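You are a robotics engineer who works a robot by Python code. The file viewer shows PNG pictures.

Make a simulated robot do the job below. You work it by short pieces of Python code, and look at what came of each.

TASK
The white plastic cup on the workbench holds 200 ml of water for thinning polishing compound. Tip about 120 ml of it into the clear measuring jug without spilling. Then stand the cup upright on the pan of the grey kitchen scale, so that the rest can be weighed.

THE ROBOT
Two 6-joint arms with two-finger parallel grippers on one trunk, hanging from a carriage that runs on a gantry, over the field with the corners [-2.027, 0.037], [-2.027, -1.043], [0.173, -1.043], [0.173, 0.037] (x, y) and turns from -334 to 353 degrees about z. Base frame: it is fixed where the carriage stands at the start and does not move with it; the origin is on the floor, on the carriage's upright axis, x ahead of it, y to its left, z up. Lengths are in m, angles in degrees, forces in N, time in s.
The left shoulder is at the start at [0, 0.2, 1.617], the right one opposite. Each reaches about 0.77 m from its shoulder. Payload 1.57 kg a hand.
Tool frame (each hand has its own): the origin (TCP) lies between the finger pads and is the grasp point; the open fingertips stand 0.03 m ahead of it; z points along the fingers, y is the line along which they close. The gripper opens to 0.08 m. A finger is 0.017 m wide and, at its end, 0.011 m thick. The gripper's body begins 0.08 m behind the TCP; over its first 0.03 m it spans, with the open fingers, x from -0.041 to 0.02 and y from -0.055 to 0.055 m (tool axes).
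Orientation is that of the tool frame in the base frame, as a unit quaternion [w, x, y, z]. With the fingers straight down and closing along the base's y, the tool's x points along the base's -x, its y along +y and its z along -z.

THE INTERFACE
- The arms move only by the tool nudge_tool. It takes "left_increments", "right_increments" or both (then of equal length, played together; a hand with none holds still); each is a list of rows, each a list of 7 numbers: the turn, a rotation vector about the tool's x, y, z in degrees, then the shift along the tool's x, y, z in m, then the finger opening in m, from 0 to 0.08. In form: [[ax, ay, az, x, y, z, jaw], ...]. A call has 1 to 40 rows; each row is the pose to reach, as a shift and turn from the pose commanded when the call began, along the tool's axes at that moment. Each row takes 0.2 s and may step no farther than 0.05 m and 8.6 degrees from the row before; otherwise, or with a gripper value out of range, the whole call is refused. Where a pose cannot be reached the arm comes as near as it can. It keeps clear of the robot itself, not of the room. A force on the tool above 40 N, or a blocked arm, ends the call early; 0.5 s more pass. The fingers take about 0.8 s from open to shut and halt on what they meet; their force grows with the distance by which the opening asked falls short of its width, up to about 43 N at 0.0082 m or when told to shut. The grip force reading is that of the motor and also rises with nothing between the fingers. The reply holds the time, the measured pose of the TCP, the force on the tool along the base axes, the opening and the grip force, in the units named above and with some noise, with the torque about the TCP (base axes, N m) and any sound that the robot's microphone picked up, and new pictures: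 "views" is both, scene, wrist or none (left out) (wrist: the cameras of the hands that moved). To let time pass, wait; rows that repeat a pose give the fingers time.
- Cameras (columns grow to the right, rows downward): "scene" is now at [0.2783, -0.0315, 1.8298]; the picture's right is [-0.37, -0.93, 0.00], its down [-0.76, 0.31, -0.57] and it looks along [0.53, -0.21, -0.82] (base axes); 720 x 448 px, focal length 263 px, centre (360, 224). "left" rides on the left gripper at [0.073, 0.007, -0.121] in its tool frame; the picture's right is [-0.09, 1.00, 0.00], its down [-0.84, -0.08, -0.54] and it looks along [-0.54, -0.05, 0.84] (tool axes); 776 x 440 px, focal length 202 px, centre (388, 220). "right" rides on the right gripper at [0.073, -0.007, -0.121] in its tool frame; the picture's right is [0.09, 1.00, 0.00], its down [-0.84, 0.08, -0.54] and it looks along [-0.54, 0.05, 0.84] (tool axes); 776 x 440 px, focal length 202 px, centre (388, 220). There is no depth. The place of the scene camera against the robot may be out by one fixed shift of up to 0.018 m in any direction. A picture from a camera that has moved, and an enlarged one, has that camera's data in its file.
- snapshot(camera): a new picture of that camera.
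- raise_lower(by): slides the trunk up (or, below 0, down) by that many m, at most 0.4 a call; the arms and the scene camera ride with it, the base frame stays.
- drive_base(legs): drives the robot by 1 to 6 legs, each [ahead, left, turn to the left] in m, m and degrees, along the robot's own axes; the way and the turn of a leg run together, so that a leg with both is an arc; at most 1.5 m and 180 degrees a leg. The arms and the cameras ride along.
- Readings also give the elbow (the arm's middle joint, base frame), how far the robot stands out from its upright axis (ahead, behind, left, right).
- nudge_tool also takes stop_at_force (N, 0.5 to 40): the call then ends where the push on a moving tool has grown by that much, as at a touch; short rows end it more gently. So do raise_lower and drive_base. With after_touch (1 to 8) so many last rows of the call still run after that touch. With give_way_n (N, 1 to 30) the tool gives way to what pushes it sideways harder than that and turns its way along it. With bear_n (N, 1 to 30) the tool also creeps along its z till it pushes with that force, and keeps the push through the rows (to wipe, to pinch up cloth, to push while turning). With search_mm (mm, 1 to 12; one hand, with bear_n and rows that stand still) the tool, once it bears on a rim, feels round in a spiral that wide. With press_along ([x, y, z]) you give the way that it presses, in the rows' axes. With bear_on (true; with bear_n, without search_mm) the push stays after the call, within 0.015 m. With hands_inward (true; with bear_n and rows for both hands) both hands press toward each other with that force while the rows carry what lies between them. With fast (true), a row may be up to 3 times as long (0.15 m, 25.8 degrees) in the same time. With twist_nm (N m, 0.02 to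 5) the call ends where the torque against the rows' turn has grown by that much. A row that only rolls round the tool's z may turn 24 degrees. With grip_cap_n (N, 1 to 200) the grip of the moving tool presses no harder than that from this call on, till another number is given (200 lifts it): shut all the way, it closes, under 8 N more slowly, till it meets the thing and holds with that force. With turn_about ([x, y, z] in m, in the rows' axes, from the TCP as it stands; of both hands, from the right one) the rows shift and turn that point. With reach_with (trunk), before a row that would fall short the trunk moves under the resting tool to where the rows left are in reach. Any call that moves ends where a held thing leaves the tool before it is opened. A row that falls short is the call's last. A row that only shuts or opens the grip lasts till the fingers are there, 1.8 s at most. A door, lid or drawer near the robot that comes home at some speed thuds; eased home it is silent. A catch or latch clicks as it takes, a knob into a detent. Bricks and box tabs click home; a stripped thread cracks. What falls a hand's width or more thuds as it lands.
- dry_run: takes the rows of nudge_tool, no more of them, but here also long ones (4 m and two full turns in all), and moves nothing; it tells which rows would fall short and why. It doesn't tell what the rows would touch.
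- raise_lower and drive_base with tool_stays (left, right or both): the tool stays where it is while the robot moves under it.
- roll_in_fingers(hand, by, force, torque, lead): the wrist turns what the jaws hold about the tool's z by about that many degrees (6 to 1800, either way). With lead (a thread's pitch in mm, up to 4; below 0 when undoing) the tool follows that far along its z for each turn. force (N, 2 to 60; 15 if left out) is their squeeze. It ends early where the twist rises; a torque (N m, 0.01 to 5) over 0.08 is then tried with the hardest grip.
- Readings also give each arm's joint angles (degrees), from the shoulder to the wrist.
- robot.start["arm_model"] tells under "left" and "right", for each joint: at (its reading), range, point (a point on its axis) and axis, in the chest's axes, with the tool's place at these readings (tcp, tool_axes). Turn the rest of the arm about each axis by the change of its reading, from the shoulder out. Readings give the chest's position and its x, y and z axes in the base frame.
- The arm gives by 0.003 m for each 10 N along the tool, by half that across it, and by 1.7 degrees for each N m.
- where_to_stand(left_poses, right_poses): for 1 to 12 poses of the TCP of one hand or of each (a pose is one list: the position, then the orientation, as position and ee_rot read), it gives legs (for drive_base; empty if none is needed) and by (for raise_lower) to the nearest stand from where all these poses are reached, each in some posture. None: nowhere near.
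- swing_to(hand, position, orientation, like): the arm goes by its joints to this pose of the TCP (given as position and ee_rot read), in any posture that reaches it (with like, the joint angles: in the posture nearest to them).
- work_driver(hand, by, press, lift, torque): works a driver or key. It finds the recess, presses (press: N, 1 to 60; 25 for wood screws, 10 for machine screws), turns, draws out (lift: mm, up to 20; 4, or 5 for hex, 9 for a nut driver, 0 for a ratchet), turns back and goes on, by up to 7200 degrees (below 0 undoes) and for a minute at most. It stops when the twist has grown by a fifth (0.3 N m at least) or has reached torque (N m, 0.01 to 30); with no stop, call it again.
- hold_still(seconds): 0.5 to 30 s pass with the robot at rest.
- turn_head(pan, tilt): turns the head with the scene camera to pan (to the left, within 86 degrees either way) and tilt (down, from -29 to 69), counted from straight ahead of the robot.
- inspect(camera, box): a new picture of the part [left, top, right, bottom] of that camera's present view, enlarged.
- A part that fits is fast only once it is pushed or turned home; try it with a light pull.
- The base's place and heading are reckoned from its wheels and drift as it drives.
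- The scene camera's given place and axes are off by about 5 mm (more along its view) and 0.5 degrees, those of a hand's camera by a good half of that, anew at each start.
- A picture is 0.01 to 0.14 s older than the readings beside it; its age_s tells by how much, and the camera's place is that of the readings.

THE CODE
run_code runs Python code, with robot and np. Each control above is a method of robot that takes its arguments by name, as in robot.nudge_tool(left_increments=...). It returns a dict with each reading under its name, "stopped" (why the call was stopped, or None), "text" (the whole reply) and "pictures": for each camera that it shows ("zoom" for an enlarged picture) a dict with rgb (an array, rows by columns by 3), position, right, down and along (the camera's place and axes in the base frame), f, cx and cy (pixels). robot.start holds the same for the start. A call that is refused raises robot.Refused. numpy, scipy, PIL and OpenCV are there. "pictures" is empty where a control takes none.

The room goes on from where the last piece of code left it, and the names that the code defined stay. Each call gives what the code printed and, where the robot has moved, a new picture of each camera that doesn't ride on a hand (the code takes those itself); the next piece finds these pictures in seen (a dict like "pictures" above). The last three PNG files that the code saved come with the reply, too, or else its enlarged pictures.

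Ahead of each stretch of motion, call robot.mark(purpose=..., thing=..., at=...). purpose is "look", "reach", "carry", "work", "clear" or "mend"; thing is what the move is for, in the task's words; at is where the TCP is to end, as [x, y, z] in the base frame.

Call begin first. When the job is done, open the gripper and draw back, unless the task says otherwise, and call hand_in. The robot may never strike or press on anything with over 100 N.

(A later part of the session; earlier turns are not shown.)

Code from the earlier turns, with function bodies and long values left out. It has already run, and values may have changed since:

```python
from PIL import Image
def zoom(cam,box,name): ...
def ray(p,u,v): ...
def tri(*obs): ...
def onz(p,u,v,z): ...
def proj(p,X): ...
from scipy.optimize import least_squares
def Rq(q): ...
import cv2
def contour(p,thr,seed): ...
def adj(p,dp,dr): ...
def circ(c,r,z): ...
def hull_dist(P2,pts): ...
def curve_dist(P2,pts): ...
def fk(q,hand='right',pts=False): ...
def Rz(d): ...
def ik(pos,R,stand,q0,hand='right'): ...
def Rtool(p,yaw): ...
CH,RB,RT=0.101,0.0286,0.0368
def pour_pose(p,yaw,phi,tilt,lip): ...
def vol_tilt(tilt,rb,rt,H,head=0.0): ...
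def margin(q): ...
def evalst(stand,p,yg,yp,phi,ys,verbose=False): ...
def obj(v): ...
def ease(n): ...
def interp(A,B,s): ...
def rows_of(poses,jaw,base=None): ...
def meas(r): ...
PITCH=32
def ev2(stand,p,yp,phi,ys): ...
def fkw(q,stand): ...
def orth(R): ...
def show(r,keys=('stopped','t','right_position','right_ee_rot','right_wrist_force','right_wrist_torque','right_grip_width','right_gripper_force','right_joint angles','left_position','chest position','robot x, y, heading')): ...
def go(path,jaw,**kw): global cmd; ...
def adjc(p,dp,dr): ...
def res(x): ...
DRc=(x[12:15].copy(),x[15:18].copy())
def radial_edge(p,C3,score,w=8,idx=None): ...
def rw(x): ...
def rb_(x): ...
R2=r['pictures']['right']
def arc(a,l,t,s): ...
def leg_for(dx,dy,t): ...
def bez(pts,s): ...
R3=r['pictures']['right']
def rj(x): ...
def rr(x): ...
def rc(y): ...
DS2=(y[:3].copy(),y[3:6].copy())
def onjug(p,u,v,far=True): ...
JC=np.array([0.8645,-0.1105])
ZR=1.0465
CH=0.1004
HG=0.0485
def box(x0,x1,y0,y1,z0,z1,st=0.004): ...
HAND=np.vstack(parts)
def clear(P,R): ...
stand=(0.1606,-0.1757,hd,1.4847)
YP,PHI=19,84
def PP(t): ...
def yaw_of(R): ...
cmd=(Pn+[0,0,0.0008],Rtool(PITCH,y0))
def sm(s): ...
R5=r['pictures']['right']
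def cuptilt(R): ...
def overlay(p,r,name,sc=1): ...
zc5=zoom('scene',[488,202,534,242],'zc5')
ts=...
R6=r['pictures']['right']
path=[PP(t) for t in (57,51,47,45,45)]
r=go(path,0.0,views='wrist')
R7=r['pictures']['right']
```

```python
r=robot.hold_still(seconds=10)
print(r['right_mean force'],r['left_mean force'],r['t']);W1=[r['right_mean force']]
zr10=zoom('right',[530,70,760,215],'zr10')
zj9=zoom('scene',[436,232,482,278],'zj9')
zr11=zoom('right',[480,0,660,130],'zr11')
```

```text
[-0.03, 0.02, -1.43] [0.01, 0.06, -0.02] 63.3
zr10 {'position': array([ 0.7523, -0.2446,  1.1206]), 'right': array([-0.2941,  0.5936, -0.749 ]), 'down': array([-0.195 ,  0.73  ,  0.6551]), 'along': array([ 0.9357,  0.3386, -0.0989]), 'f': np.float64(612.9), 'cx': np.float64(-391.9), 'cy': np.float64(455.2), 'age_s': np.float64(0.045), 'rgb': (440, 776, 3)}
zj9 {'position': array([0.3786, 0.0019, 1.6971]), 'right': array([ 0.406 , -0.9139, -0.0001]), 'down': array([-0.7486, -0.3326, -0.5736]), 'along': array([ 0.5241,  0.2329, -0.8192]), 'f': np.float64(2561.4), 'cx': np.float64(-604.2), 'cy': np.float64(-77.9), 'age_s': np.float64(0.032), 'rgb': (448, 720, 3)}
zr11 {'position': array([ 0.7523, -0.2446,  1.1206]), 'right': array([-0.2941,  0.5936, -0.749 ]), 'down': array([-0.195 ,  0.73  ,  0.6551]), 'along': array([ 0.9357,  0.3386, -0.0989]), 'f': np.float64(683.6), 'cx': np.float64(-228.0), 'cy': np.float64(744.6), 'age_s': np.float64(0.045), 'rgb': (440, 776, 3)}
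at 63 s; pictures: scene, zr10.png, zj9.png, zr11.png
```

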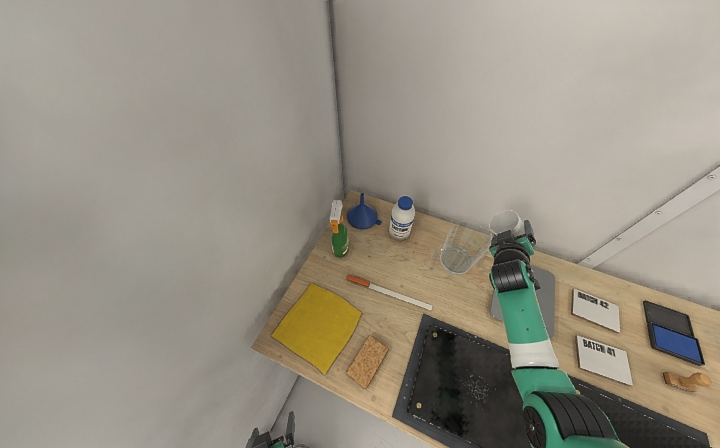

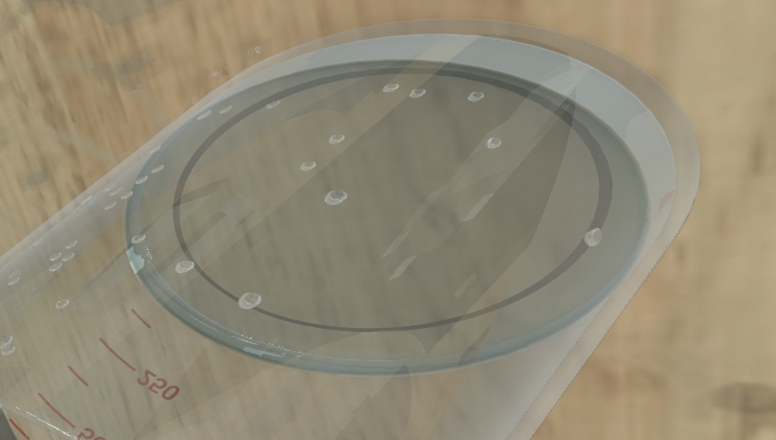

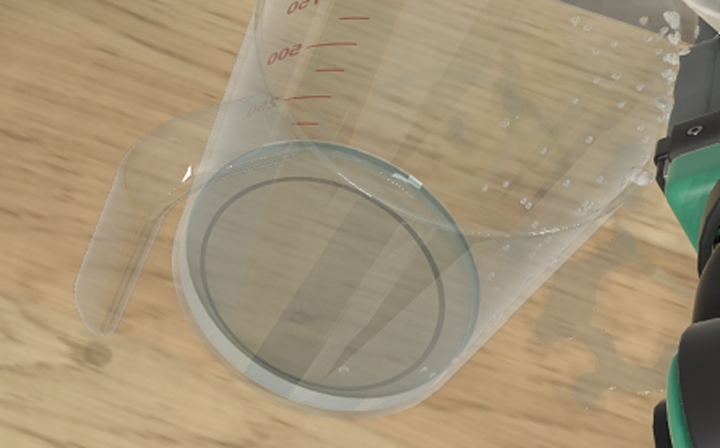

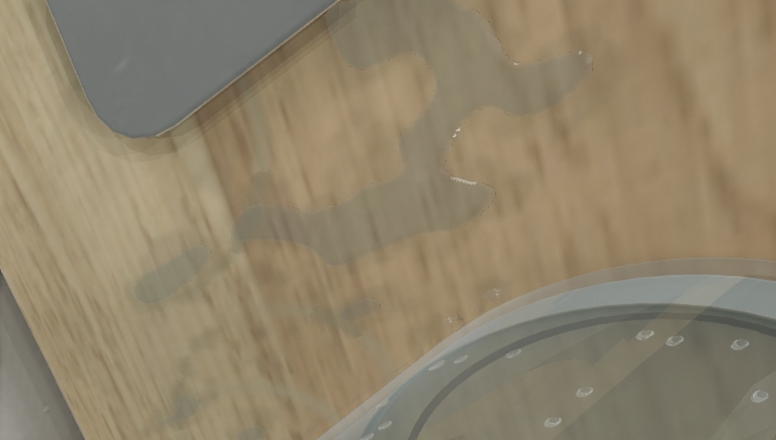

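```python
zr11A=adjc(zr11,*DRc);zr10A=adjc(zr10,*DRc);zj9A=adj(zj9,*DS2)
poly=[(335,30),(350,62),(375,65),(410,52),(435,70),(428,105),(402,135),(402,175),(350,195),(310,212),(250,205),(235,230),(290,240),(335,265),(400,243),(470,222),(495,195),(445,170),(450,140),(470,110),(530,115),(590,80),(585,52),(515,63),(490,20),(455,0),(350,0)]
W=np.array([onz(zr11A,u,v,0.8995) for u,v in poly]);print('area cm2',cv2.contourArea((W[:,:2]*100).astype(np.float32)),W.min(0),W.max(0))
for uv in ((170,275),(260,220),(340,235),(440,195),(450,70),(560,80),(370,20),(345,312),(185,400)): print(uv,onz(zr11A,*uv,0.8995))
top=np.array([[125,225],[140,172],[200,112],[290,72],[400,59],[510,74],[600,125],[648,205],[635,262],[560,332],[480,365],[390,376],[290,367],[200,335],[145,288]],float)
bot=np.array([[350,47],[450,34],[550,51],[630,98],[672,165],[672,205]],float)
topS=np.array([[186,238],[200,188],[245,152],[305,140],[370,155],[430,195],[470,255],[479,305],[455,360],[410,390],[350,397],[270,372],[210,310]],float)
botS=np.array([[184,290],[215,350],[270,394],[340,411],[400,402]],float)
def rl(x):
    c=x[:2];cs=x[6:8]
    return np.r_[curve_dist(proj(zr10A,circ(c,x[2],x[3])),top),curve_dist(proj(zr10A,circ(c,x[4],x[5])),bot),curve_dist(proj(zj9A,circ(cs,x[2],x[3])),topS),curve_dist(proj(zj9A,circ(cs,x[4],x[5])),botS),(c-cs)/0.002,(x[5]-0.9035)/0.002]
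s=least_squares(rl,[*JC,0.048,0.914,0.047,0.903,*JC],x_scale=0.01);print(s.x,np.round(s.fun,1));lv=s.x
print('V',np.pi*((lv[2]+lv[4])/2)**2*(lv[3]-lv[5])*1e6)
def onwall(p,u,v,c,r0,z0):
    o,d=ray(p,u,v);ts=np.linspace(0.1,1.3,24001);X=o+ts[:,None]*d
    f=np.hypot(X[:,0]-c[0],X[:,1]-c[1])-(r0+0.075*(X[:,2]-z0));k=np.where(np.diff(np.sign(f))!=0)[0];return X[k[-1]]
for wt in (0.0,0.0025):
    print(wt,[round(onwall(zr10A,*uv,lv[:2],lv[2]+wt,lv[3])[2],4) for uv in ((141,318),(110,349),(78,376),(50,404))],[round(onwall(zj9A,*uv,lv[6:8],lv[2]+wt,lv[3])[2],4) for uv in ((305,124),(315,97),(329,70),(340,44))])
zc6=zoom('scene',[484,202,530,244],'zc6')
```

```text
area cm2 12.654354402300669 [ 0.8592 -0.2364  0.8995] [ 0.9321 -0.1806  0.8995]
(170, 275) [ 0.9561 -0.2023  0.8995]
(260, 220) [ 0.9248 -0.204   0.8995]
(340, 235) [ 0.9074 -0.1907  0.8995]
(440, 195) [ 0.8856 -0.1892  0.8995]
(450, 70) [ 0.8787 -0.2125  0.8995]
(560, 80) [ 0.8632 -0.1999  0.8995]
(370, 20) [ 0.8896 -0.2305  0.8995]
(345, 312) [ 0.9119 -0.1708  0.8995]
(185, 400) [ 0.9692 -0.1608  0.8995]
[ 0.8675 -0.1113  0.0486  0.9163  0.0481  0.9058  0.8648 -0.1103] [ 1.2  0.4  0.8  2.7  2.   2.2  2.7  0.   0.5  0.4  1.9  0.   0.9  0.1  0.3  3.2  1.6  1.1  2.9  0.7  1.8  1.1  1.5  0.8  1.2  0.3  1.5  1.7  0.3
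  0.1  0.1  0.7  0.9  4.9  1.   1.7  3.5  1.   0.2  1.4 -0.5  1.1]
V 77.3761917361057
0.0 [np.float64(0.9246), np.float64(0.9405), np.float64(0.9557), np.float64(0.9699)] [np.float64(0.9266), np.float64(0.9426), np.float64(0.9581), np.float64(0.9727)]
0.0025 [np.float64(0.9224), np.float64(0.9385), np.float64(0.9538), np.float64(0.9682)] [np.float64(0.9228), np.float64(0.9389), np.float64(0.9544), np.float64(0.9691)]
zc6 {'position': array([0.3786, 0.0019, 1.6971]), 'right': array([ 0.406 , -0.9139, -0.0001]), 'down': array([-0.7486, -0.3326, -0.5736]), 'along': array([ 0.5241,  0.2329, -0.8192]), 'f': np.float64(2805.3), 'cx': np.float64(-1208.0), 'cy': np.float64(234.7), 'age_s': np.float64(0.032), 'rgb': (448, 720, 3)}
at 63 s; pictures: zc6.png
```

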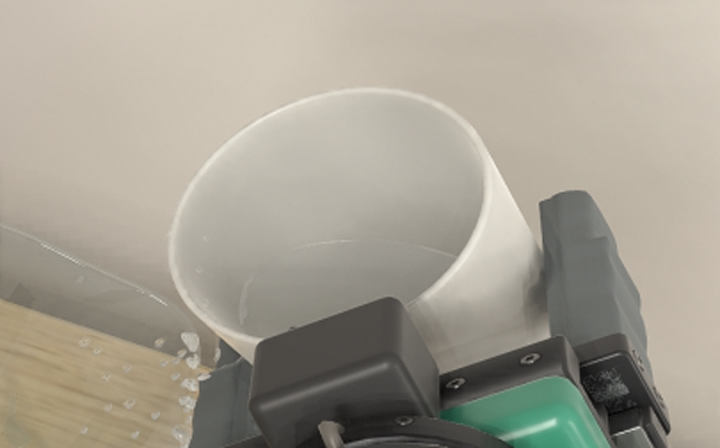

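```python
RBi,RTi,ZBi=0.0268,0.0350,0.0035
def vol_plane(T,P,zw):
    z=ZBi+(np.arange(400)+.5)/400*(CH-ZBi);rr_=RBi+(RTi-RBi)*(z-ZBi)/(CH-ZBi)
    ct=T[2,2];st_=np.sqrt(1-ct*ct);x0=((P[2]+(z-HG)*ct)-zw)/st_
    c=np.clip(x0/rr_,-1,1);return (rr_**2*(np.arccos(c)-c*np.sqrt(1-c*c))).sum()*(CH-ZBi)/400*1e6
def fitline(p,P,R,pts,rimpts):
    T=R@Rtool(PITCH,0).T
    # register on the rim, in the picture plane
    f=lambda x: curve_dist(proj(p,circ([0,0],RT-0.0008,CH-HG)@T.T+P+x[0]*p['right']+x[1]*p['down']),rimpts)
    s=least_squares(f,[0,0],x_scale=0.01);P=P+s.x[0]*p['right']+s.x[1]*p['down'];print('reg',s.x,np.round(s.fun,1))
    zs_=[]
    for u,v in pts:
        o,d=ray(p,u,v);ts=np.linspace(0.5,1.0,20001);X=o+ts[:,None]*d;Lc=(X-P)@T
        ff=np.hypot(Lc[:,0],Lc[:,1])-(RBi+(RTi-RBi)*(Lc[:,2]+HG-ZBi)/(CH-ZBi));k=np.where(np.diff(np.sign(ff))!=0)[0]
        zs_.append(X[k[-1],2])
    print(np.array(zs_),'V',vol_plane(T,P,np.median(zs_)))
Pc,Rc=meas(r)
fitline(adj(zc6,*DS2),Pc,Rc,[(250,272),(290,248),(340,241),(400,245),(450,255)],np.array([[171,255],[195,170],[260,110],[360,89],[440,105],[485,150],[490,200],[455,268],[230,335],[185,298]],float))
fitline(adj(zc5,*DS2),np.array([0.8847,-0.2016,1.1032]),Rq([0.474,-0.265,0.827,-0.146]),[(205,236),(250,198),(320,189),(400,201),(460,232),(495,264)],np.array([[173,225],[200,160],[270,106],[365,88],[460,106],[520,155],[537,215],[500,285],[290,338],[215,305]],float))
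print('upright',np.pi/3*(0.069-ZBi)*(RBi**2+RBi*0.0322+0.0322**2)*1e6)
for t in (44,56,58,60,61.8,64,66,68,70,72,75,80): print(t,round(vol_tilt(t,RBi,RTi,CH-ZBi),1))
```

```text
reg [ 0.0025 -0.0022] [0.7 3.9 6.6 1.8 0.6 3.8 4.3 2.4 3.6 2.1]
[1.0973 1.0971 1.0965 1.0961 1.0966] V 90.01132414879457
reg [ 0.0013 -0.0009] [0.2 1.1 1.5 0.8 1.1 1.7 0.7 0.3 1.6 0.9]
[1.1174 1.1182 1.1182 1.1198 1.1199 1.1192] V 171.41483668069841
upright 179.5751325392255
44 176.8
56 125.2
58 114.3
60 103.0
61.8 92.8
64 80.5
66 69.7
68 59.4
70 49.5
72 40.2
75 27.5
80 10.1
at 63 s; pictures: none, as the robot has not moved
```

```python
from scipy.optimize import brentq
def simflow(t0,ts,V,Cd,tau=0.12,extra=1.0):
    tt=np.arange(len(ts)+1)*0.2;aa=np.r_[t0,ts];dt=0.01;a=t0;log=[]
    for t in np.arange(0,tt[-1]+extra,dt):
        a+=(np.interp(t,tt,aa)-a)*dt/tau
        Q=0
        if vol_tilt(a,RBi,RTi,CH-ZBi)<V:
            h=brentq(lambda h:vol_tilt(a,RBi,RTi,CH-ZBi,h)-V,0,0.06)
            Q=Cd*np.pi/2*np.sqrt(9.81*RTi/np.sin(np.radians(a)))*h*h*1e6
        V-=Q*dt;log.append((t,a,Q,V))
    return np.array(log)
ts1=[30.6,32.2,34.4,36.6,38.6,40.3,41.8,43.2,44.5,45.8,47.1,48.4,49.7,51,52.2,53.4,54.6,55.8,57,58.1,59.1,60,60.8,61.4,61.8,62,62,62]+[62]*27+[57,51,47,45]
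for Cd in (0.4,0.6,0.9):
    lg=simflow(29.8,np.array(ts1)-0.22,178,Cd);print('stage1',Cd,178-lg[-1,3],lg[:,2].max(),lg[600,2])
for name,ts2 in dict(a=[46,48,52,59,67,73,74,74,74,74,69,61,53,46],b=[46,48,52,59,67,72,73,73,73,73,73,68,60,52,45],c=[46,48,52,59,67,73,75,75,75,70,62,54,46],d=[46,48,52,59,66,70,71.5,72.5,73.5,74,69,61,53,46]).items():
    for Cd,V in ((0.4,101),(0.6,99),(0.9,97)):
        lg=simflow(44.8,np.array(ts2)-0.22,V,Cd);Q=lg[:,2]
        print(name,Cd,'out',round(V-lg[-1,3],1),'Qmax',round(Q.max()),'low-flow ml',round(Q[Q<15].sum()*0.01,1),'Q at turn',round(Q[int((len(ts2)-4)*20)],1))
for off in (-0.006,-0.014):
  for yp in (19,30):
    print('off',off,'yp',yp);d=Rz(yp+PHI)@np.array([1.,0,0]);q=np.array(r['right_joint angles'])
    for t in (45,55,65,75):
        for h in np.arange(0.02,0.12,0.002):
            P,R,_=pour_pose(PITCH,yp,PHI,t,np.r_[JC,ZR+h]-d*off);c=clear(P,R)
            if min(c)>0.012: break
        q,e=ik(P,R,stand,q);print('  ',t,round(h,3),np.round(c,3),np.round(P,3),np.round(q),round(e,2))
```

```text
stage1 0.4 74.87084428762321 21.630942057229962 9.914146621995144
stage1 0.6 77.98616085501784 23.7297337807103 8.951068886165128
stage1 0.9 80.20737655769331 25.431524263865423 7.7479703788873895
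a 0.4 out 33.5 Qmax 41 low-flow ml 2.4 Q at turn 23.5
a 0.6 out 38.8 Qmax 52 low-flow ml 2.0 Q at turn 23.7
a 0.9 out 43.3 Qmax 64 low-flow ml 1.7 Q at turn 22.1
b 0.4 out 33.1 Qmax 36 low-flow ml 2.7 Q at turn 17.6
b 0.6 out 37.8 Qmax 46 low-flow ml 2.4 Q at turn 17.1
b 0.9 out 41.8 Qmax 56 low-flow ml 2.2 Q at turn 15.4
c 0.4 out 32.3 Qmax 46 low-flow ml 2.2 Q at turn 33.1
c 0.6 out 37.9 Qmax 57 low-flow ml 1.9 Q at turn 35.5
c 0.9 out 43.0 Qmax 69 low-flow ml 1.5 Q at turn 35.4
d 0.4 out 29.2 Qmax 31 low-flow ml 2.5 Q at turn 27.8
d 0.6 out 34.1 Qmax 37 low-flow ml 2.2 Q at turn 30.2
d 0.9 out 38.4 Qmax 45 low-flow ml 1.8 Q at turn 31.0
off -0.006 yp 19
   45 0.076 [0.029 0.013] [ 0.877 -0.166  1.112] [ 21.  29.   0.  63. -46. -42.   2.] 0.0
   55 0.056 [0.016 0.014] [ 0.877 -0.167  1.103] [ 19.  31.   0.  54. -62. -41.  10.] 0.0
   65 0.052 [0.013 0.025] [ 0.877 -0.166  1.11 ] [ 17.  33.   0.  48. -74. -43.  13.] 0.0
   75 0.044 [0.014 0.031] [ 0.877 -0.163  1.113] [ 15.  36.   0.  38. -87. -46.  20.] 0.0
off -0.006 yp 30
   45 0.078 [0.031 0.013] [ 0.888 -0.162  1.114] [ 26.  28.   0.  66. -27. -33. -21.] 0.0
   55 0.058 [0.021 0.013] [ 0.888 -0.163  1.105] [ 24.  28.   0.  59. -46. -29. -10.] 0.0
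   65 0.046 [0.013 0.017] [ 0.888 -0.162  1.104] [ 22.  29.   0.  53. -67. -29.   2.] 0.0
   75 0.042 [0.012 0.028] [ 0.886 -0.16   1.111] [ 20.  30.   0.  48. -84. -31.  11.] 0.0
off -0.014 yp 19
   45 0.078 [0.036 0.013] [ 0.875 -0.158  1.114] [ 20.  29.   0.  63. -47. -43.   3.] 0.0
   55 0.06 [0.023 0.013] [ 0.876 -0.159  1.107] [ 18.  31.   0.  55. -61. -42.   9.] 0.0
   65 0.046 [0.013 0.017] [ 0.875 -0.158  1.104] [ 16.  34.   0.  44. -77. -44.  17.] 0.0
   75 0.042 [0.012 0.028] [ 0.875 -0.155  1.111] [ 14.  38.   0.  34. -89. -47.  23.] 0.0
off -0.014 yp 30
   45 0.078 [0.034 0.013] [ 0.884 -0.155  1.114] [ 25.  27.   0.  66. -29. -34. -19.] 0.0
   55 0.062 [0.025 0.012] [ 0.885 -0.156  1.109] [ 23.  28.   0.  61. -46. -31. -10.] 0.0
   65 0.046 [0.013 0.015] [ 0.884 -0.155  1.104] [ 21.  29.   0.  53. -68. -30.   3.] 0.0
   75 0.042 [0.012 0.027] [ 0.883 -0.152  1.111] [ 19.  30.   0.  48. -84. -33.  11.] 0.0
at 63 s; pictures: none, as the robot has not moved
```

```python
YP2=24;d2=Rz(YP2+PHI)@np.array([1.,0,0])
def PP2(t):
    P,R,_=pour_pose(PITCH,YP2,PHI,t,np.r_[JC,ZR]+d2*0.004);P[2]=1.1155;return P,R
ts2=[45,45.3,45.8,46.5,48,52,59,67,73,74.4,74.4,74.4,74.4,69,61,53,47.5,45,44.5]
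start=cmd;path=[]
for k,t in enumerate(ts2):
    s=sm((k+1)/6);B=PP2(t)
    A=(start[0],pour_pose(PITCH,YP,PHI,t,np.zeros(3))[1])
    P,R=interp(A,B,s);P[2]=start[0][2]+(B[0][2]-start[0][2])*sm((k+1)/4);path.append((P,R))
q=np.array(r['right_joint angles'])
for (P,R),t in zip(path,ts2):
    q,e=ik(P,R,stand,q);print(t,np.round(P,3),np.round(clear(P-[0,0,0.003],R),3),np.round(q),round(e,2))
for Cd,V in ((0.4,101),(0.6,99),(0.9,97)):
    lg=simflow(44.8,np.array(ts2)-0.22,V,Cd);print(Cd,V-lg[-1,3])
print(robot.dry_run(right_increments=rows_of(path,0.0))['text'])
```

```text
45 [ 0.885 -0.196  1.107] [0.008 0.027] [ 25.  28.   0.  64. -42. -38.  -3.] 0.0
45.3 [ 0.884 -0.19   1.111] [0.01  0.026] [ 25.  28.   0.  65. -41. -39.  -5.] 0.0
45.8 [ 0.884 -0.182  1.114] [0.016 0.023] [ 24.  28.   0.  65. -41. -39.  -6.] 0.0
46.5 [ 0.883 -0.175  1.116] [0.022 0.02 ] [ 24.  28.   0.  65. -41. -39.  -7.] 0.0
48 [ 0.883 -0.169  1.116] [0.025 0.018] [ 23.  28.   0.  65. -42. -38.  -7.] 0.0
52 [ 0.883 -0.167  1.116] [0.024 0.019] [ 22.  28.   0.  63. -48. -37.  -5.] 0.0
59 [ 0.883 -0.167  1.116] [0.018 0.024] [ 20.  29.   0.  59. -58. -37.  -0.] 0.0
67 [ 0.882 -0.166  1.116] [0.014 0.028] [ 19.  30.   0.  53. -71. -38.   6.] 0.0
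73 [ 0.882 -0.164  1.116] [0.014 0.03 ] [ 18.  32.   0.  48. -81. -39.  11.] 0.0
74.4 [ 0.882 -0.164  1.116] [0.013 0.031] [ 18.  32.   0.  46. -83. -39.  12.] 0.0
74.4 [ 0.882 -0.164  1.116] [0.013 0.031] [ 18.  32.   0.  46. -83. -39.  12.] 0.0
74.4 [ 0.882 -0.164  1.116] [0.013 0.031] [ 18.  32.   0.  46. -83. -39.  12.] 0.0
74.4 [ 0.882 -0.164  1.116] [0.013 0.031] [ 18.  32.   0.  46. -83. -39.  12.] 0.0
69 [ 0.882 -0.165  1.116] [0.014 0.029] [ 18.  31.   0.  52. -74. -38.   7.] 0.0
61 [ 0.883 -0.167  1.116] [0.017 0.025] [ 20.  29.   0.  58. -61. -37.   1.] 0.0
53 [ 0.883 -0.167  1.116] [0.023 0.02 ] [ 22.  28.   0.  62. -49. -37.  -4.] 0.0
47.5 [ 0.883 -0.167  1.116] [0.028 0.016] [ 23.  28.   0.  65. -41. -38.  -7.] 0.0
45 [ 0.883 -0.166  1.116] [0.03  0.014] [ 23.  28.   0.  66. -38. -38.  -9.] 0.0
44.5 [ 0.883 -0.166  1.116] [0.03  0.013] [ 23.  28.   0.  66. -37. -38.  -9.] 0.0
0.4 34.69412273284934
0.6 40.079225749351025
0.9 44.692445108665765
every row is in reach
at 63 s; pictures: scene
```

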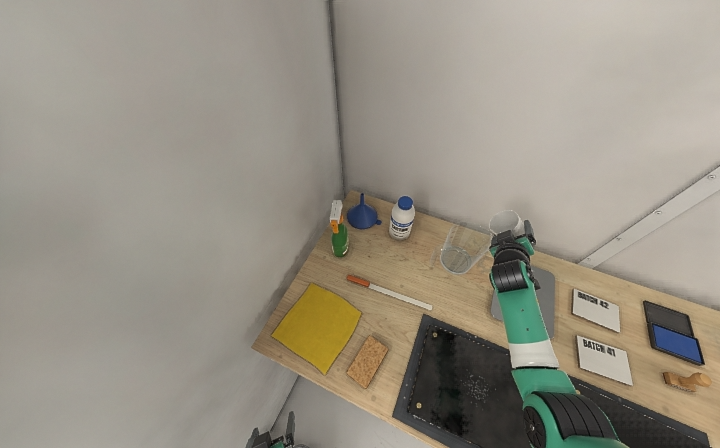

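```python
robot.mark(purpose='work',thing='tip water from the cup into the measuring jug',at=[float(v) for v in path[-1][0]])
r=go(path,0.0,views='wrist')
R8=r['pictures']['right'];Image.fromarray(R8['rgb']).save('R8.png')
zj10=zoom('scene',[432,218,512,290],'zj10')
zr12=zoom('right',[400,0,776,300],'zr12')
```

```text
t: 67.6
left_position: [0.2431, 0.1931, 0.8643]
left_ee_rot: [0.228, -0.378, 0.892, 0.096]
left_wrist_force: [-0.6, 0.2, 0.2]
left_wrist_torque: [-0.01, 0.01, 0.02]
left_grip_width: 0.08
left_gripper_force: 0.2
left_joint angles: [0.0, -5.1, 0.0, 73.6, 0.0, -39.9, 0.0]
left_elbow: [0.024, -0.0301, 1.1777]
right_position: [0.8801, -0.1675, 1.1127]
right_ee_rot: [0.473, -0.351, 0.773, -0.236]
right_wrist_force: [0.4, 0.3, -1.2]
right_wrist_torque: [0.01, 0.02, 0.0]
right_grip_width: 0.0661
right_gripper_force: 11.7
right_joint angles: [23.4, 27.1, 0.0, 67.0, -36.6, -38.4, -9.2]
right_elbow: [0.4595, -0.2517, 1.2317]
right joints allow a turn about the tool's z of: [180.0, -160.0]
trunk travel left (down, up): [-0.483, 0.153]
robot x, y, heading: [0.1594, -0.1741, 45.9]
stands out: [0.541, 0.094, 0.263, 0.563]
chest position: [0.1606, -0.1757, 1.4847]
chest axes: [[0.696, 0.718, -0.0001], [-0.718, 0.696, 0.0001], [0.0001, 0.0, 1.0]]
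head pan, tilt: [-21.9, 55.0]
err [-0.0025 -0.0012 -0.0028] [-0.0118  0.0732 -0.0144]
zj10 {'position': array([0.3787, 0.0019, 1.6971]), 'right': array([ 0.406 , -0.9139,  0.    ]), 'down': array([-0.7486, -0.3326, -0.5736]), 'along': array([ 0.5242,  0.2329, -0.8191]), 'f': np.float64(1636.4), 'cx': np.float64(-336.9), 'cy': np.float64(37.3), 'age_s': np.float64(0.045), 'rgb': (448, 720, 3)}
zr12 {'position': array([ 0.7528, -0.226 ,  1.1293]), 'right': array([-0.3478,  0.571 , -0.7437]), 'down': array([-0.2539,  0.7061,  0.6609]), 'along': array([ 0.9025,  0.4188, -0.1006]), 'f': np.float64(296.2), 'cx': np.float64(206.9), 'cy': np.float64(322.7), 'age_s': np.float64(0.025), 'rgb': (440, 776, 3)}
at 68 s; pictures: scene, R8.png, zj10.png, zr12.png
```

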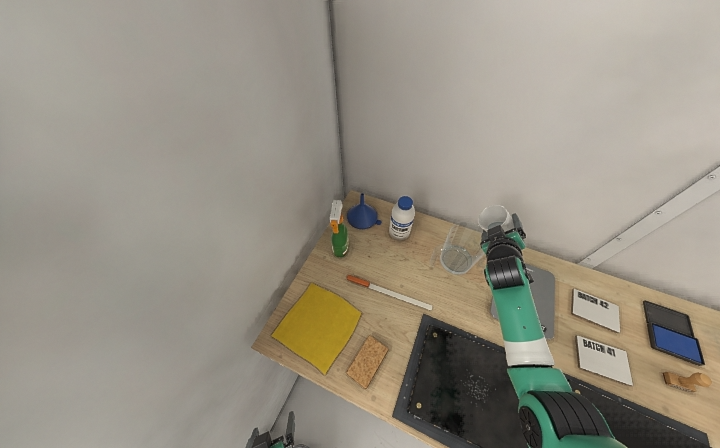

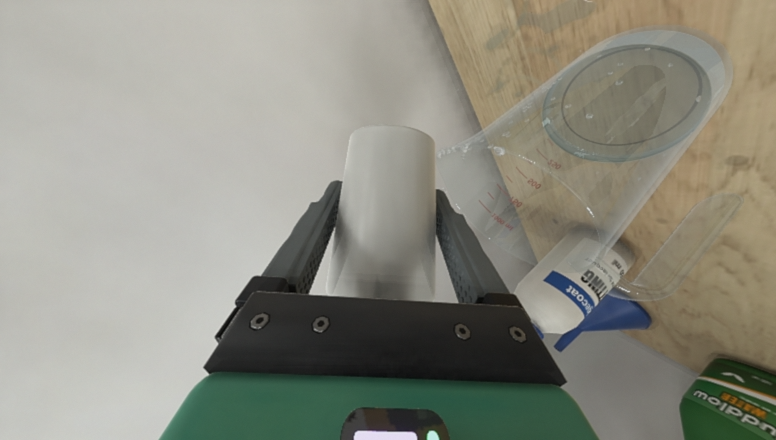

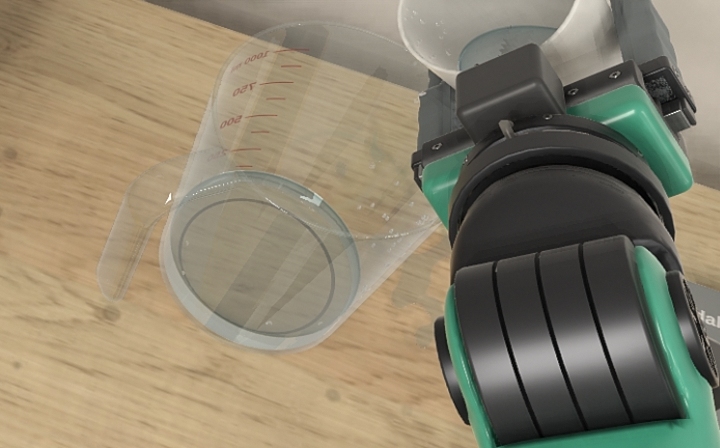

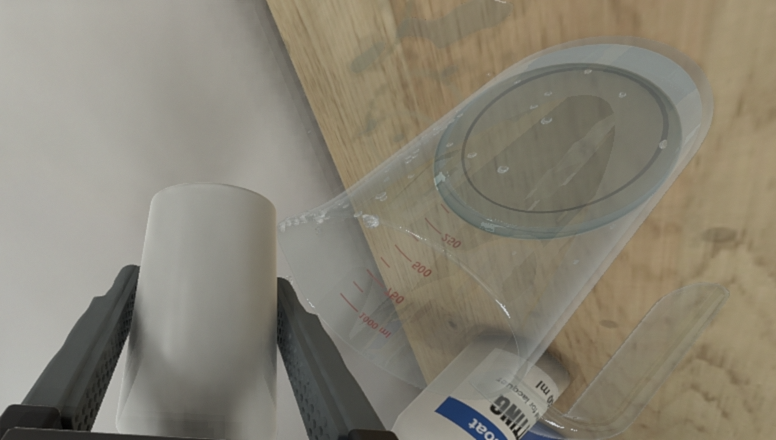

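```python
r=robot.hold_still(seconds=8)
print(r['right_mean force'],r['left_mean force'],r['t'],r['right_grip_width']);W2=[r['right_mean force']]
zr13=zoom('right',[515,20,745,190],'zr13')
zj11=zoom('scene',[436,232,482,278],'zj11')
zr14=zoom('right',[310,110,470,305],'zr14')
```

```text
[-0.06, 0.02, -1.03] [-0.06, -0.01, 0.0] 75.8 0.0661
zr13 {'position': array([ 0.7528, -0.2259,  1.1294]), 'right': array([-0.3478,  0.5709, -0.7438]), 'down': array([-0.254 ,  0.7062,  0.6608]), 'along': array([ 0.9025,  0.4187, -0.1006]), 'f': np.float64(522.7), 'cx': np.float64(-228.2), 'cy': np.float64(517.6), 'age_s': np.float64(0.022), 'rgb': (440, 776, 3)}
zj11 {'position': array([0.3787, 0.0019, 1.6971]), 'right': array([ 0.406 , -0.9139,  0.    ]), 'down': array([-0.7486, -0.3326, -0.5736]), 'along': array([ 0.5242,  0.2329, -0.8191]), 'f': np.float64(2561.4), 'cx': np.float64(-604.2), 'cy': np.float64(-77.9), 'age_s': np.float64(0.042), 'rgb': (448, 720, 3)}
zr14 {'position': array([ 0.7528, -0.2259,  1.1294]), 'right': array([-0.3478,  0.5709, -0.7438]), 'down': array([-0.254 ,  0.7062,  0.6608]), 'along': array([ 0.9025,  0.4187, -0.1006]), 'f': np.float64(455.7), 'cx': np.float64(383.5), 'cy': np.float64(248.2), 'age_s': np.float64(0.022), 'rgb': (440, 776, 3)}
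at 76 s; pictures: scene, zr13.png, zj11.png, zr14.png
```

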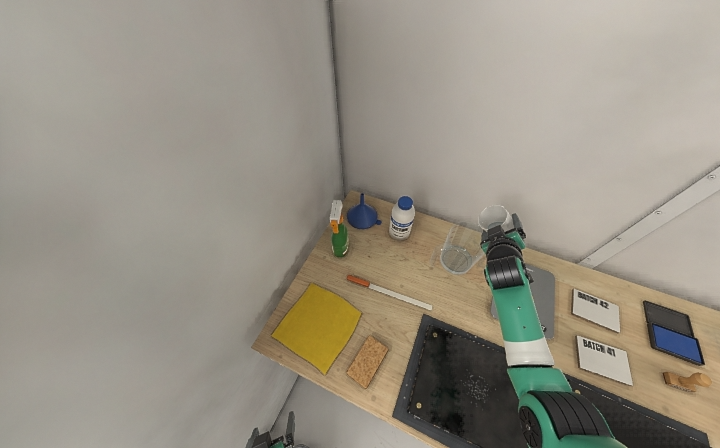

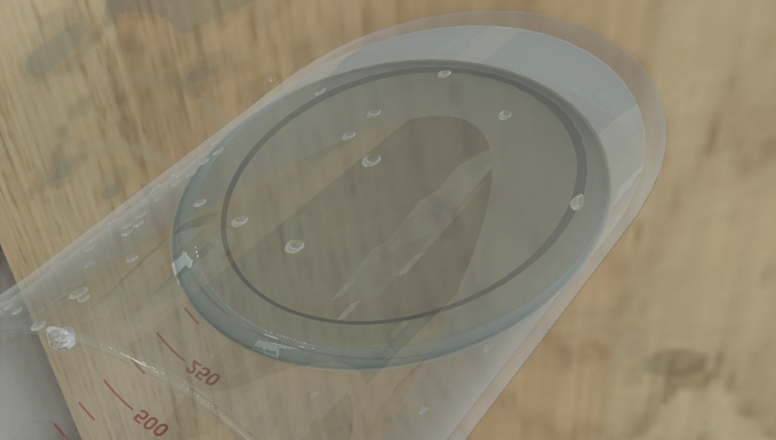

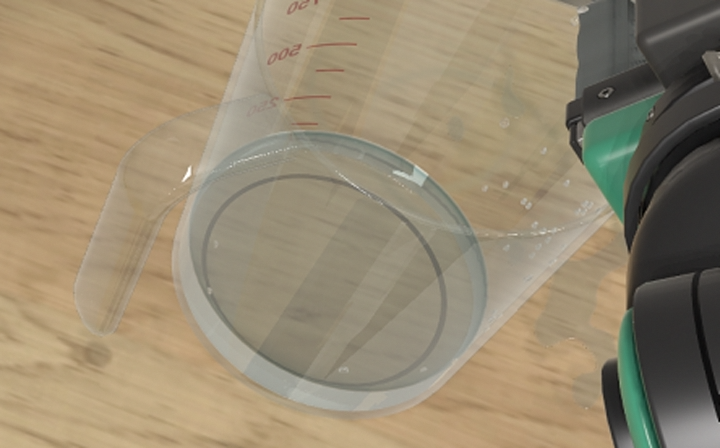

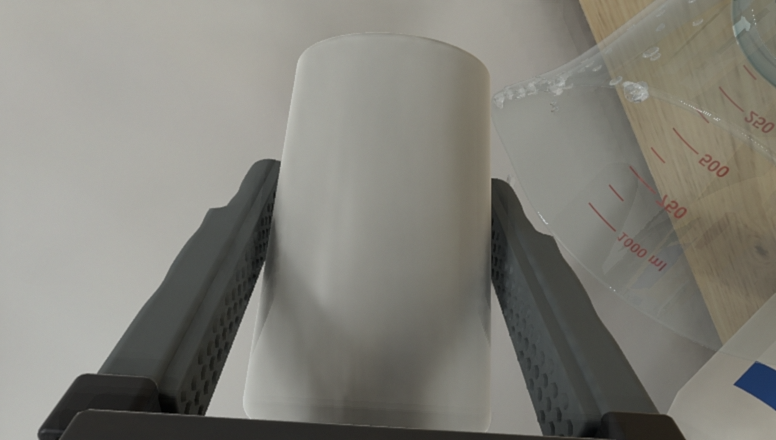

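```python
zr13A=adjc(zr13,*DRc);zj11A=adj(zj11,*DS2)
top=np.array([[171,245],[185,190],[240,120],[320,77],[420,59],[510,72],[575,112],[609,190],[590,255],[530,315],[450,356],[360,370],[280,361],[220,333],[182,290]],float)
bot=np.array([[370,43],[470,25],[560,38],[620,80],[646,140],[640,180]],float)
topS=np.array([[189,228],[203,180],[247,143],[305,130],[372,145],[433,183],[475,245],[485,295],[462,350],[415,382],[355,391],[272,366],[212,303]],float)
s=least_squares(lambda x:np.r_[curve_dist(proj(zr13A,circ(x[:2],x[2],x[3])),top),curve_dist(proj(zr13A,circ(x[:2],x[4],x[5])),bot),curve_dist(proj(zj11A,circ(x[6:8],x[2],x[3])),topS),curve_dist(proj(zj11A,circ(x[6:8],x[4],x[5])),botS),(x[:2]-x[6:8])/0.002,(x[5]-0.9035)/0.002],lv,x_scale=0.01);lv2=s.x
print(lv2,np.std(s.fun),'V',np.pi*((lv2[2]+lv2[4])/2)**2*(lv2[3]-lv2[5])*1e6,'tick',onwall(zr13A,192,316,lv2[:2],lv2[2]+0.0025,lv2[3])[2],onwall(zj11A,305,124,lv2[6:8],lv2[2]+0.0025,lv2[3])[2])
Rnow=robot.snapshot(camera='right')['pictures']['right']
Image.fromarray(cv2.resize(np.hstack([p['rgb'][110:310,315:455] for p in (R2,R3,R5,Rnow)]),None,fx=2,fy=2,interpolation=cv2.INTER_CUBIC)).save('cmp.png')
SCc=np.array([0.838,-0.3225,0.919+HG+0.0003])
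YS=4
start=cmd;n=24;path=[]
endP=SCc+[0,0,0.010]
for k,s_ in enumerate(ease(n)):
    P=bez([start[0],start[0]+[0.0,-0.05,0.016],np.array([SCc[0]+0.005,SCc[1]-0.005,1.12]),np.array([SCc[0],SCc[1],1.05]),endP],s_)
    t=44.5*(1-sm((k+1)/n/0.68));yw=YP2+(YS-YP2)*sm((k+1)/n/0.85)
    path.append((P,pour_pose(PITCH,yw,PHI,t,np.zeros(3))[1]))
q=np.array(r['right_joint angles'])
for P,R in path:
    q,e=ik(P,R,stand,q);print(np.round(P,3),round(cuptilt(R)[0]),np.round(clear(P-[0,0,0.003],R),3),round((HAND@R.T+P)[:,2].min(),3),np.round(q),round(e,2))
print(robot.dry_run(right_increments=rows_of(path+[(SCc-[0,0,0.005],path[-1][1])],0.0))['text'])
```

```text
[ 0.8649 -0.1141  0.0488  0.9222  0.0481  0.9054  0.8649 -0.1101] 0.9417773878907115 V 124.30594388847089 tick 0.9222369327854659 0.9232465273215925
[ 0.883 -0.167  1.116] 44 [0.03  0.014] 1.065 [ 24.  28.   0.  66. -36. -38.  -9.] 0.0
[ 0.883 -0.17   1.117] 43 [0.03  0.015] 1.066 [ 24.  28.   0.  67. -35. -39. -10.] 0.0
[ 0.882 -0.174  1.118] 41 [0.029 0.017] 1.068 [ 25.  27.   0.  69. -32. -40. -10.] 0.0
[ 0.882 -0.181  1.119] 38 [0.027 0.021] 1.071 [ 26.  27.   0.  71. -28. -41. -11.] 0.0
[ 0.88 -0.19  1.12] 35 [0.026 0.026] 1.073 [ 28.  26.   0.  73. -24. -42. -12.] 0.0
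[ 0.878 -0.201  1.121] 31 [0.026 0.033] 1.076 [ 30.  25.   0.  75. -20. -43. -13.] 0.0
[ 0.876 -0.215  1.121] 27 [0.029 0.042] 1.078 [ 32.  24.   0.  78. -15. -44. -14.] 0.0
[ 0.872 -0.229  1.12 ] 23 [0.036 0.052] 1.079 [ 34.  23.   0.  80. -10. -45. -15.] 0.0
[ 0.868 -0.245  1.117] 19 [0.045 0.063] 1.078 [ 37.  21.   0.  82.  -6. -45. -16.] 0.0
[ 0.863 -0.26   1.112] 15 [0.055 0.074] 1.076 [ 40.  20.   0.  83.  -1. -45. -16.] 0.0
[ 0.858 -0.275  1.105] 11 [0.065 0.084] 1.071 [ 43.  19.   0.  83.   3. -45. -17.] 0.0
[ 0.854 -0.288  1.096] 8 [0.074 0.093] 1.063 [ 45.  18.   0.  83.   7. -43. -17.] 0.0
[ 0.85  -0.299  1.085] 5 [0.082 0.101] 1.052 [ 47.  17.   0.  82.  10. -42. -18.] 0.0
[ 0.846 -0.308  1.073] 2 [0.087 0.108] 1.041 [ 49.  16.   0.  79.  13. -39. -19.] 0.0
[ 0.843 -0.314  1.06 ] 1 [0.091 0.113] 1.028 [ 50.  16.   0.  77.  15. -36. -19.] 0.0
[ 0.841 -0.318  1.046] 0 [0.095 0.116] 1.014 [ 50.  16.   0.  73.  16. -33. -20.] 0.0
[ 0.84  -0.32   1.032] 0 [0.098 0.118] 1.0 [ 50.  16.   0.  70.  17. -29. -20.] 0.0
code30:12: RuntimeWarning: invalid value encountered in arccos
  u=R@Rtool(PITCH,0).T@np.array([0,0,1.]);return np.degrees(np.arccos(u[2])),np.degrees(np.arctan2(u[1],u[0]))
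Traceback (most recent call last):
  File "code43", line 20, in <module>
    q,e=ik(P,R,stand,q);print(np.round(P,3),round(cuptilt(R)[0]),np.round(clear(P-[0,0,0.003],R),3),round((HAND@R.T+P)[:,2].min(),3),np.round(q),round(e,2))
                                            ~~~~~^^^^^^^^^^^^^^^
ValueError: cannot convert float NaN to integer
at 76 s; pictures: cmp.png
```

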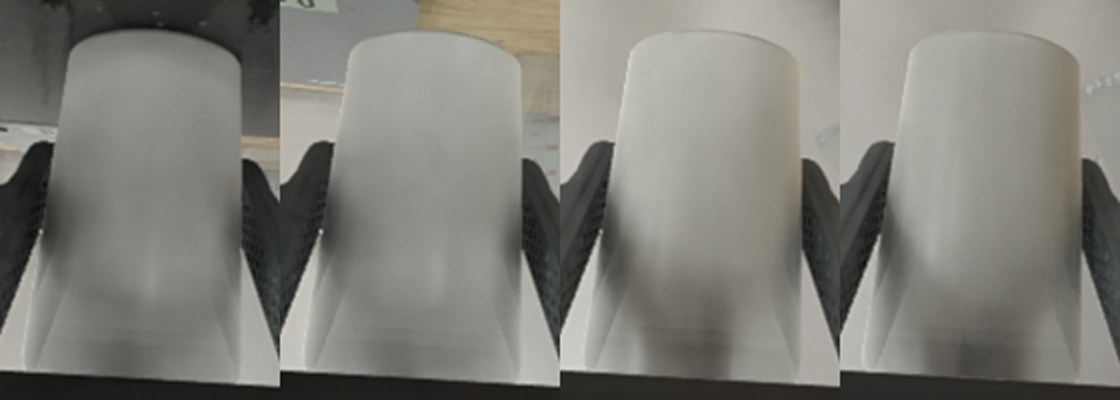

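```python
for P,R in path[17:]:
    q,e=ik(P,R,stand,q);print(np.round(P,3),round((HAND@R.T+P)[:,2].min(),3),np.round(q),round(e,2))
d=robot.dry_run(right_increments=rows_of(path+[(SCc-[0,0,0.005],path[-1][1])],0.0))['text'];print(d)
assert 'every row' in d
robot.mark(purpose='carry',thing='white plastic cup onto the kitchen scale',at=[float(v) for v in SCc])
r=go(path,0.0,views='wrist')
R9=r['pictures']['right'];Image.fromarray(R9['rgb']).save('R9.png')
zs5=zoom('scene',[436,220,576,345],'zs5')
```

```text
[ 0.839 -0.322  1.019] 0.987 [ 50.  16.   0.  66.  17. -25. -20.] 0.0
[ 0.838 -0.322  1.007] 0.975 [ 50.  17.   0.  62.  18. -22. -21.] 0.0
[ 0.838 -0.322  0.997] 0.965 [ 49.  18.   0.  58.  20. -19. -23.] 0.0
[ 0.838 -0.323  0.989] 0.957 [ 49.  19.   0.  54.  23. -16. -26.] 0.0
[ 0.838 -0.323  0.983] 0.951 [ 49.  20.   0.  51.  26. -14. -30.] 0.0
[ 0.838 -0.323  0.979] 0.947 [ 49.  20.   0.  49.  29. -13. -32.] 0.0
[ 0.838 -0.322  0.978] 0.946 [ 49.  20.   0.  49.  30. -13. -33.] 0.0
every row is in reach
t: 80.9
left_position: [0.2431, 0.1932, 0.8643]
left_ee_rot: [0.229, -0.378, 0.892, 0.097]
left_wrist_force: [-0.6, -0.3, -0.5]
left_wrist_torque: [0.01, -0.01, 0.02]
left_grip_width: 0.08
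left_gripper_force: 0.1
left_joint angles: [0.0, -5.1, 0.0, 73.6, 0.0, -39.9, 0.0]
left_elbow: [0.024, -0.0301, 1.1777]
right_position: [0.8369, -0.3239, 0.9772]
right_ee_rot: [0.483, -0.029, 0.875, 0.016]
right_wrist_force: [0.4, -0.2, -1.3]
right_wrist_torque: [0.0, 0.01, -0.01]
right_grip_width: 0.0661
right_gripper_force: 12.1
right_joint angles: [49.5, 19.9, 0.0, 49.5, 28.3, -13.3, -31.5]
right_elbow: [0.4405, -0.3251, 1.212]
right joints allow a turn about the tool's z of: [200.0, -140.0]
trunk travel left (down, up): [-0.483, 0.153]
robot x, y, heading: [0.1594, -0.1741, 45.9]
stands out: [0.416, 0.094, 0.263, 0.64]
chest position: [0.1606, -0.1757, 1.4847]
chest axes: [[0.696, 0.718, 0.0], [-0.718, 0.696, 0.0001], [0.0001, 0.0, 1.0]]
head pan, tilt: [-21.9, 55.0]
err [-0.0011 -0.0014 -0.0006] [-0.0146  0.2021 -0.2039]
zs5 {'position': array([0.3787, 0.0019, 1.6971]), 'right': array([ 0.406 , -0.9139, -0.0001]), 'down': array([-0.7486, -0.3326, -0.5736]), 'along': array([ 0.5242,  0.2329, -0.8191]), 'f': np.float64(942.6), 'cx': np.float64(-163.3), 'cy': np.float64(14.3), 'age_s': np.float64(0.035), 'rgb': (448, 720, 3)}
at 81 s; pictures: scene, R9.png, zs5.png
```

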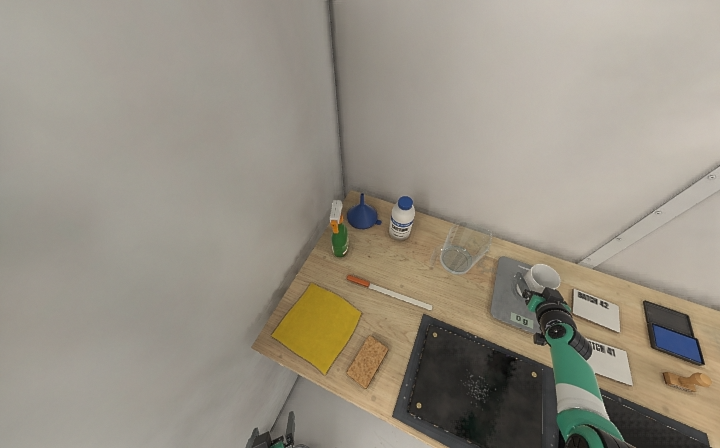

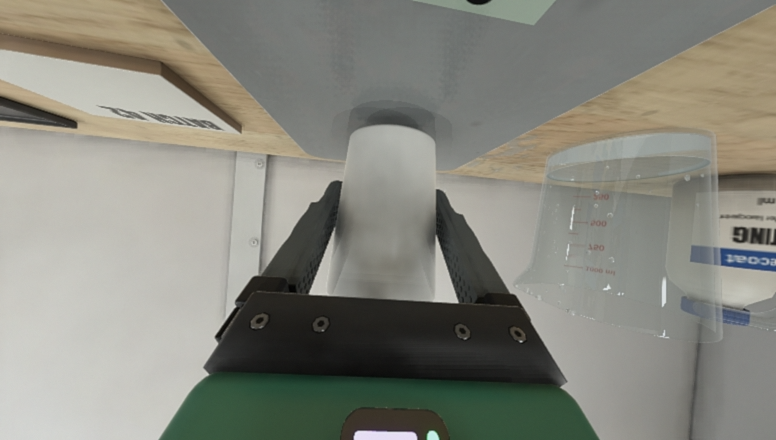

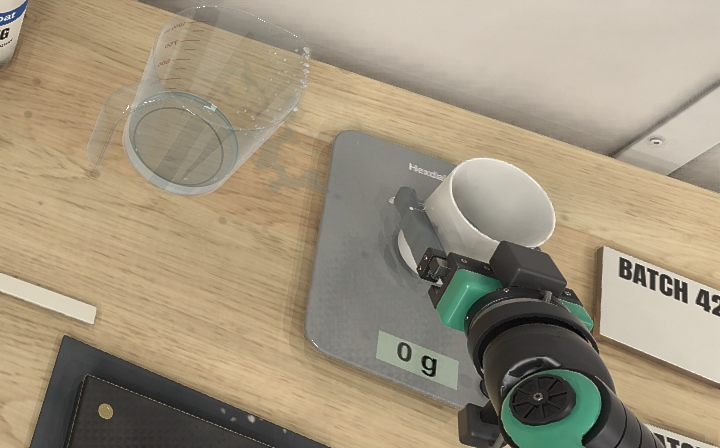

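```python
path=[(cmd[0]-[0,0,dz],cmd[1]) for dz in (0.003,0.0055,0.0075,0.0087,0.0097,0.0107,0.0117,0.0127,0.0137)]
r=go(path,0.0,stop_at_force=2.0)
zs6=zoom('scene',[485,250,575,340],'zs6')
zr15=zoom('right',[300,80,480,190],'zr15')
```

```text
t: 83.0
left_position: [0.2432, 0.1931, 0.8642]
left_ee_rot: [0.229, -0.378, 0.892, 0.097]
left_wrist_force: [0.2, -0.4, -0.3]
left_wrist_torque: [-0.02, 0.0, -0.02]
left_grip_width: 0.08
left_gripper_force: 0.1
left_joint angles: [0.0, -5.1, 0.0, 73.6, 0.0, -39.9, 0.0]
left_elbow: [0.024, -0.0301, 1.1777]
right_position: [0.8368, -0.3233, 0.9672]
right_ee_rot: [0.484, -0.029, 0.875, 0.017]
right_wrist_force: [0.0, -0.3, 0.5]
right_wrist_torque: [-0.02, -0.01, -0.02]
right_grip_width: 0.0661
right_gripper_force: 12.0
right_joint angles: [49.3, 21.3, 0.0, 44.3, 37.8, -10.0, -41.2]
right_elbow: [0.4487, -0.3223, 1.2139]
right joints allow a turn about the tool's z of: [220.0, -130.0]
trunk travel left (down, up): [-0.483, 0.153]
robot x, y, heading: [0.1594, -0.1741, 45.9]
stands out: [0.416, 0.094, 0.263, 0.639]
chest position: [0.1606, -0.1757, 1.4846]
chest axes: [[0.696, 0.718, 0.0], [-0.718, 0.696, 0.0], [0.0, 0.0, 1.0]]
head pan, tilt: [-21.9, 55.0]
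stopped in row 8 (right hand): the force on the tool changed by as much as was asked; the commanded pose now lies on the row's line, as far along as the tool got
err [-0.0012 -0.0008  0.0031] [ 0.089   0.1054 -0.1503]
zs6 {'position': array([0.3787, 0.0019, 1.697 ]), 'right': array([ 0.406 , -0.9139,  0.    ]), 'down': array([-0.7485, -0.3326, -0.5736]), 'along': array([ 0.5242,  0.2329, -0.8191]), 'f': np.float64(1309.2), 'cx': np.float64(-486.2), 'cy': np.float64(-129.4), 'age_s': np.float64(0.033), 'rgb': (448, 720, 3)}
zr15 {'position': array([ 0.6961, -0.3391,  0.9684]), 'right': array([-0.115 ,  0.9903, -0.0774]), 'down': array([-0.0199,  0.0756,  0.997 ]), 'along': array([0.9932, 0.1162, 0.011 ]), 'f': np.float64(807.9), 'cx': np.float64(380.0), 'cy': np.float64(560.0), 'age_s': np.float64(0.047), 'rgb': (440, 776, 3)}
at 83 s; pictures: scene, zs6.png, zr15.png
```

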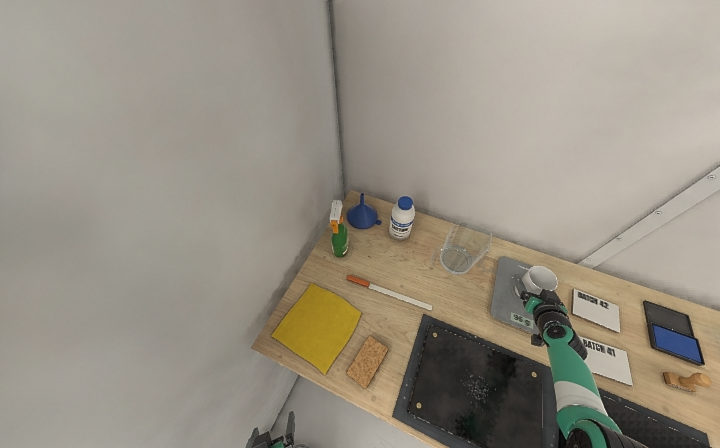

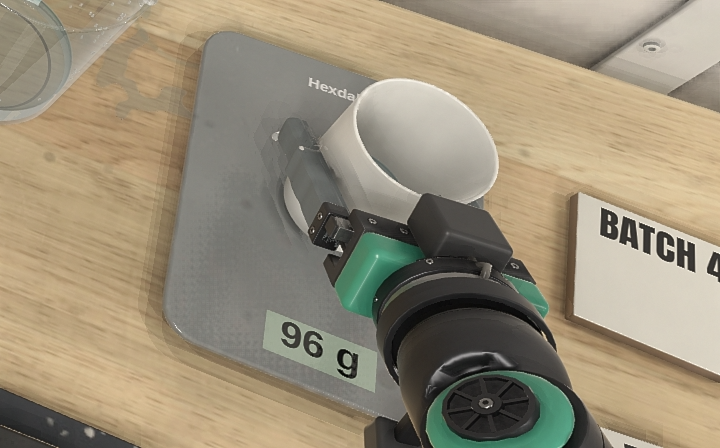

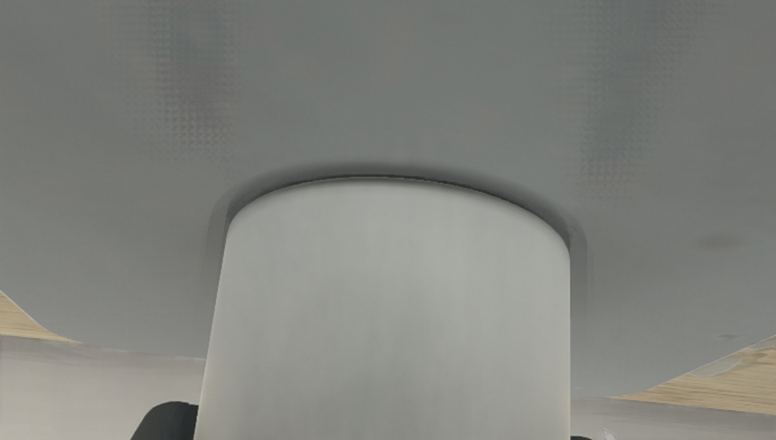

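```python
Pn,Rn=meas(r);cmd=(Pn.copy(),cmd[1])
zt=cmd[1][:,2];endP=Pn-0.17*zt
path=[cmd,cmd,cmd]+[(Pn-0.17*zt*s_,cmd[1]) for s_ in ease(11)]
jaw=[0.08]*len(path)
d=robot.dry_run(right_increments=rows_of(path,jaw))['text'];print(d,endP)
assert 'every row' in d
robot.mark(purpose='clear',thing='white plastic cup',at=[float(v) for v in endP])
r=go(path,jaw,views='wrist')
R10=r['pictures']['right'];Image.fromarray(R10['rgb']).save('R10.png')
zs7=zoom('scene',[436,220,576,345],'zs7')
zw=zoom('scene',[462,236,506,280],'zw')
```

```text
every row is in reach [ 0.693  -0.3334  1.0573]
t: 86.5
left_position: [0.2431, 0.1931, 0.8643]
left_ee_rot: [0.228, -0.378, 0.892, 0.096]
left_wrist_force: [0.1, 0.5, 0.0]
left_wrist_torque: [0.02, 0.03, 0.0]
left_grip_width: 0.08
left_gripper_force: 0.0
left_joint angles: [0.0, -5.1, 0.0, 73.6, 0.0, -39.9, 0.0]
left_elbow: [0.024, -0.0301, 1.1777]
right_position: [0.6926, -0.3329, 1.0573]
right_ee_rot: [0.483, -0.029, 0.875, 0.017]
right_wrist_force: [0.7, 0.1, -0.7]
right_wrist_torque: [-0.01, -0.01, 0.01]
right_grip_width: 0.0801
right_gripper_force: 0.0
right_joint angles: [54.9, -13.3, 0.0, 110.2, 16.7, -41.0, -19.6]
right_elbow: [0.2687, -0.3075, 1.1829]
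right joints allow a turn about the tool's z of: [190.0, -150.0]
trunk travel left (down, up): [-0.483, 0.153]
robot x, y, heading: [0.1594, -0.1741, 45.9]
stands out: [0.343, 0.094, 0.263, 0.549]
chest position: [0.1606, -0.1757, 1.4847]
chest axes: [[0.696, 0.718, 0.0], [-0.718, 0.696, 0.0], [0.0, 0.0, 1.0]]
head pan, tilt: [-21.9, 55.0]
err [-0.0004  0.0005  0.    ] [ 0.0856  0.2056 -0.1484]
zs7 {'position': array([0.3787, 0.0019, 1.6971]), 'right': array([ 0.406 , -0.9139,  0.    ]), 'down': array([-0.7485, -0.3326, -0.5736]), 'along': array([ 0.5242,  0.2329, -0.8191]), 'f': np.float64(942.6), 'cx': np.float64(-163.3), 'cy': np.float64(14.3), 'age_s': np.float64(0.05), 'rgb': (448, 720, 3)}
zw {'position': array([0.3787, 0.0019, 1.6971]), 'right': array([ 0.406 , -0.9139,  0.    ]), 'down': array([-0.7485, -0.3326, -0.5736]), 'along': array([ 0.5242,  0.2329, -0.8191]), 'f': np.float64(2677.8), 'cx': np.float64(-902.5), 'cy': np.float64(-122.2), 'age_s': np.float64(0.05), 'rgb': (448, 720, 3)}
at 86 s; pictures: scene, R10.png, zs7.png, zw.png
```

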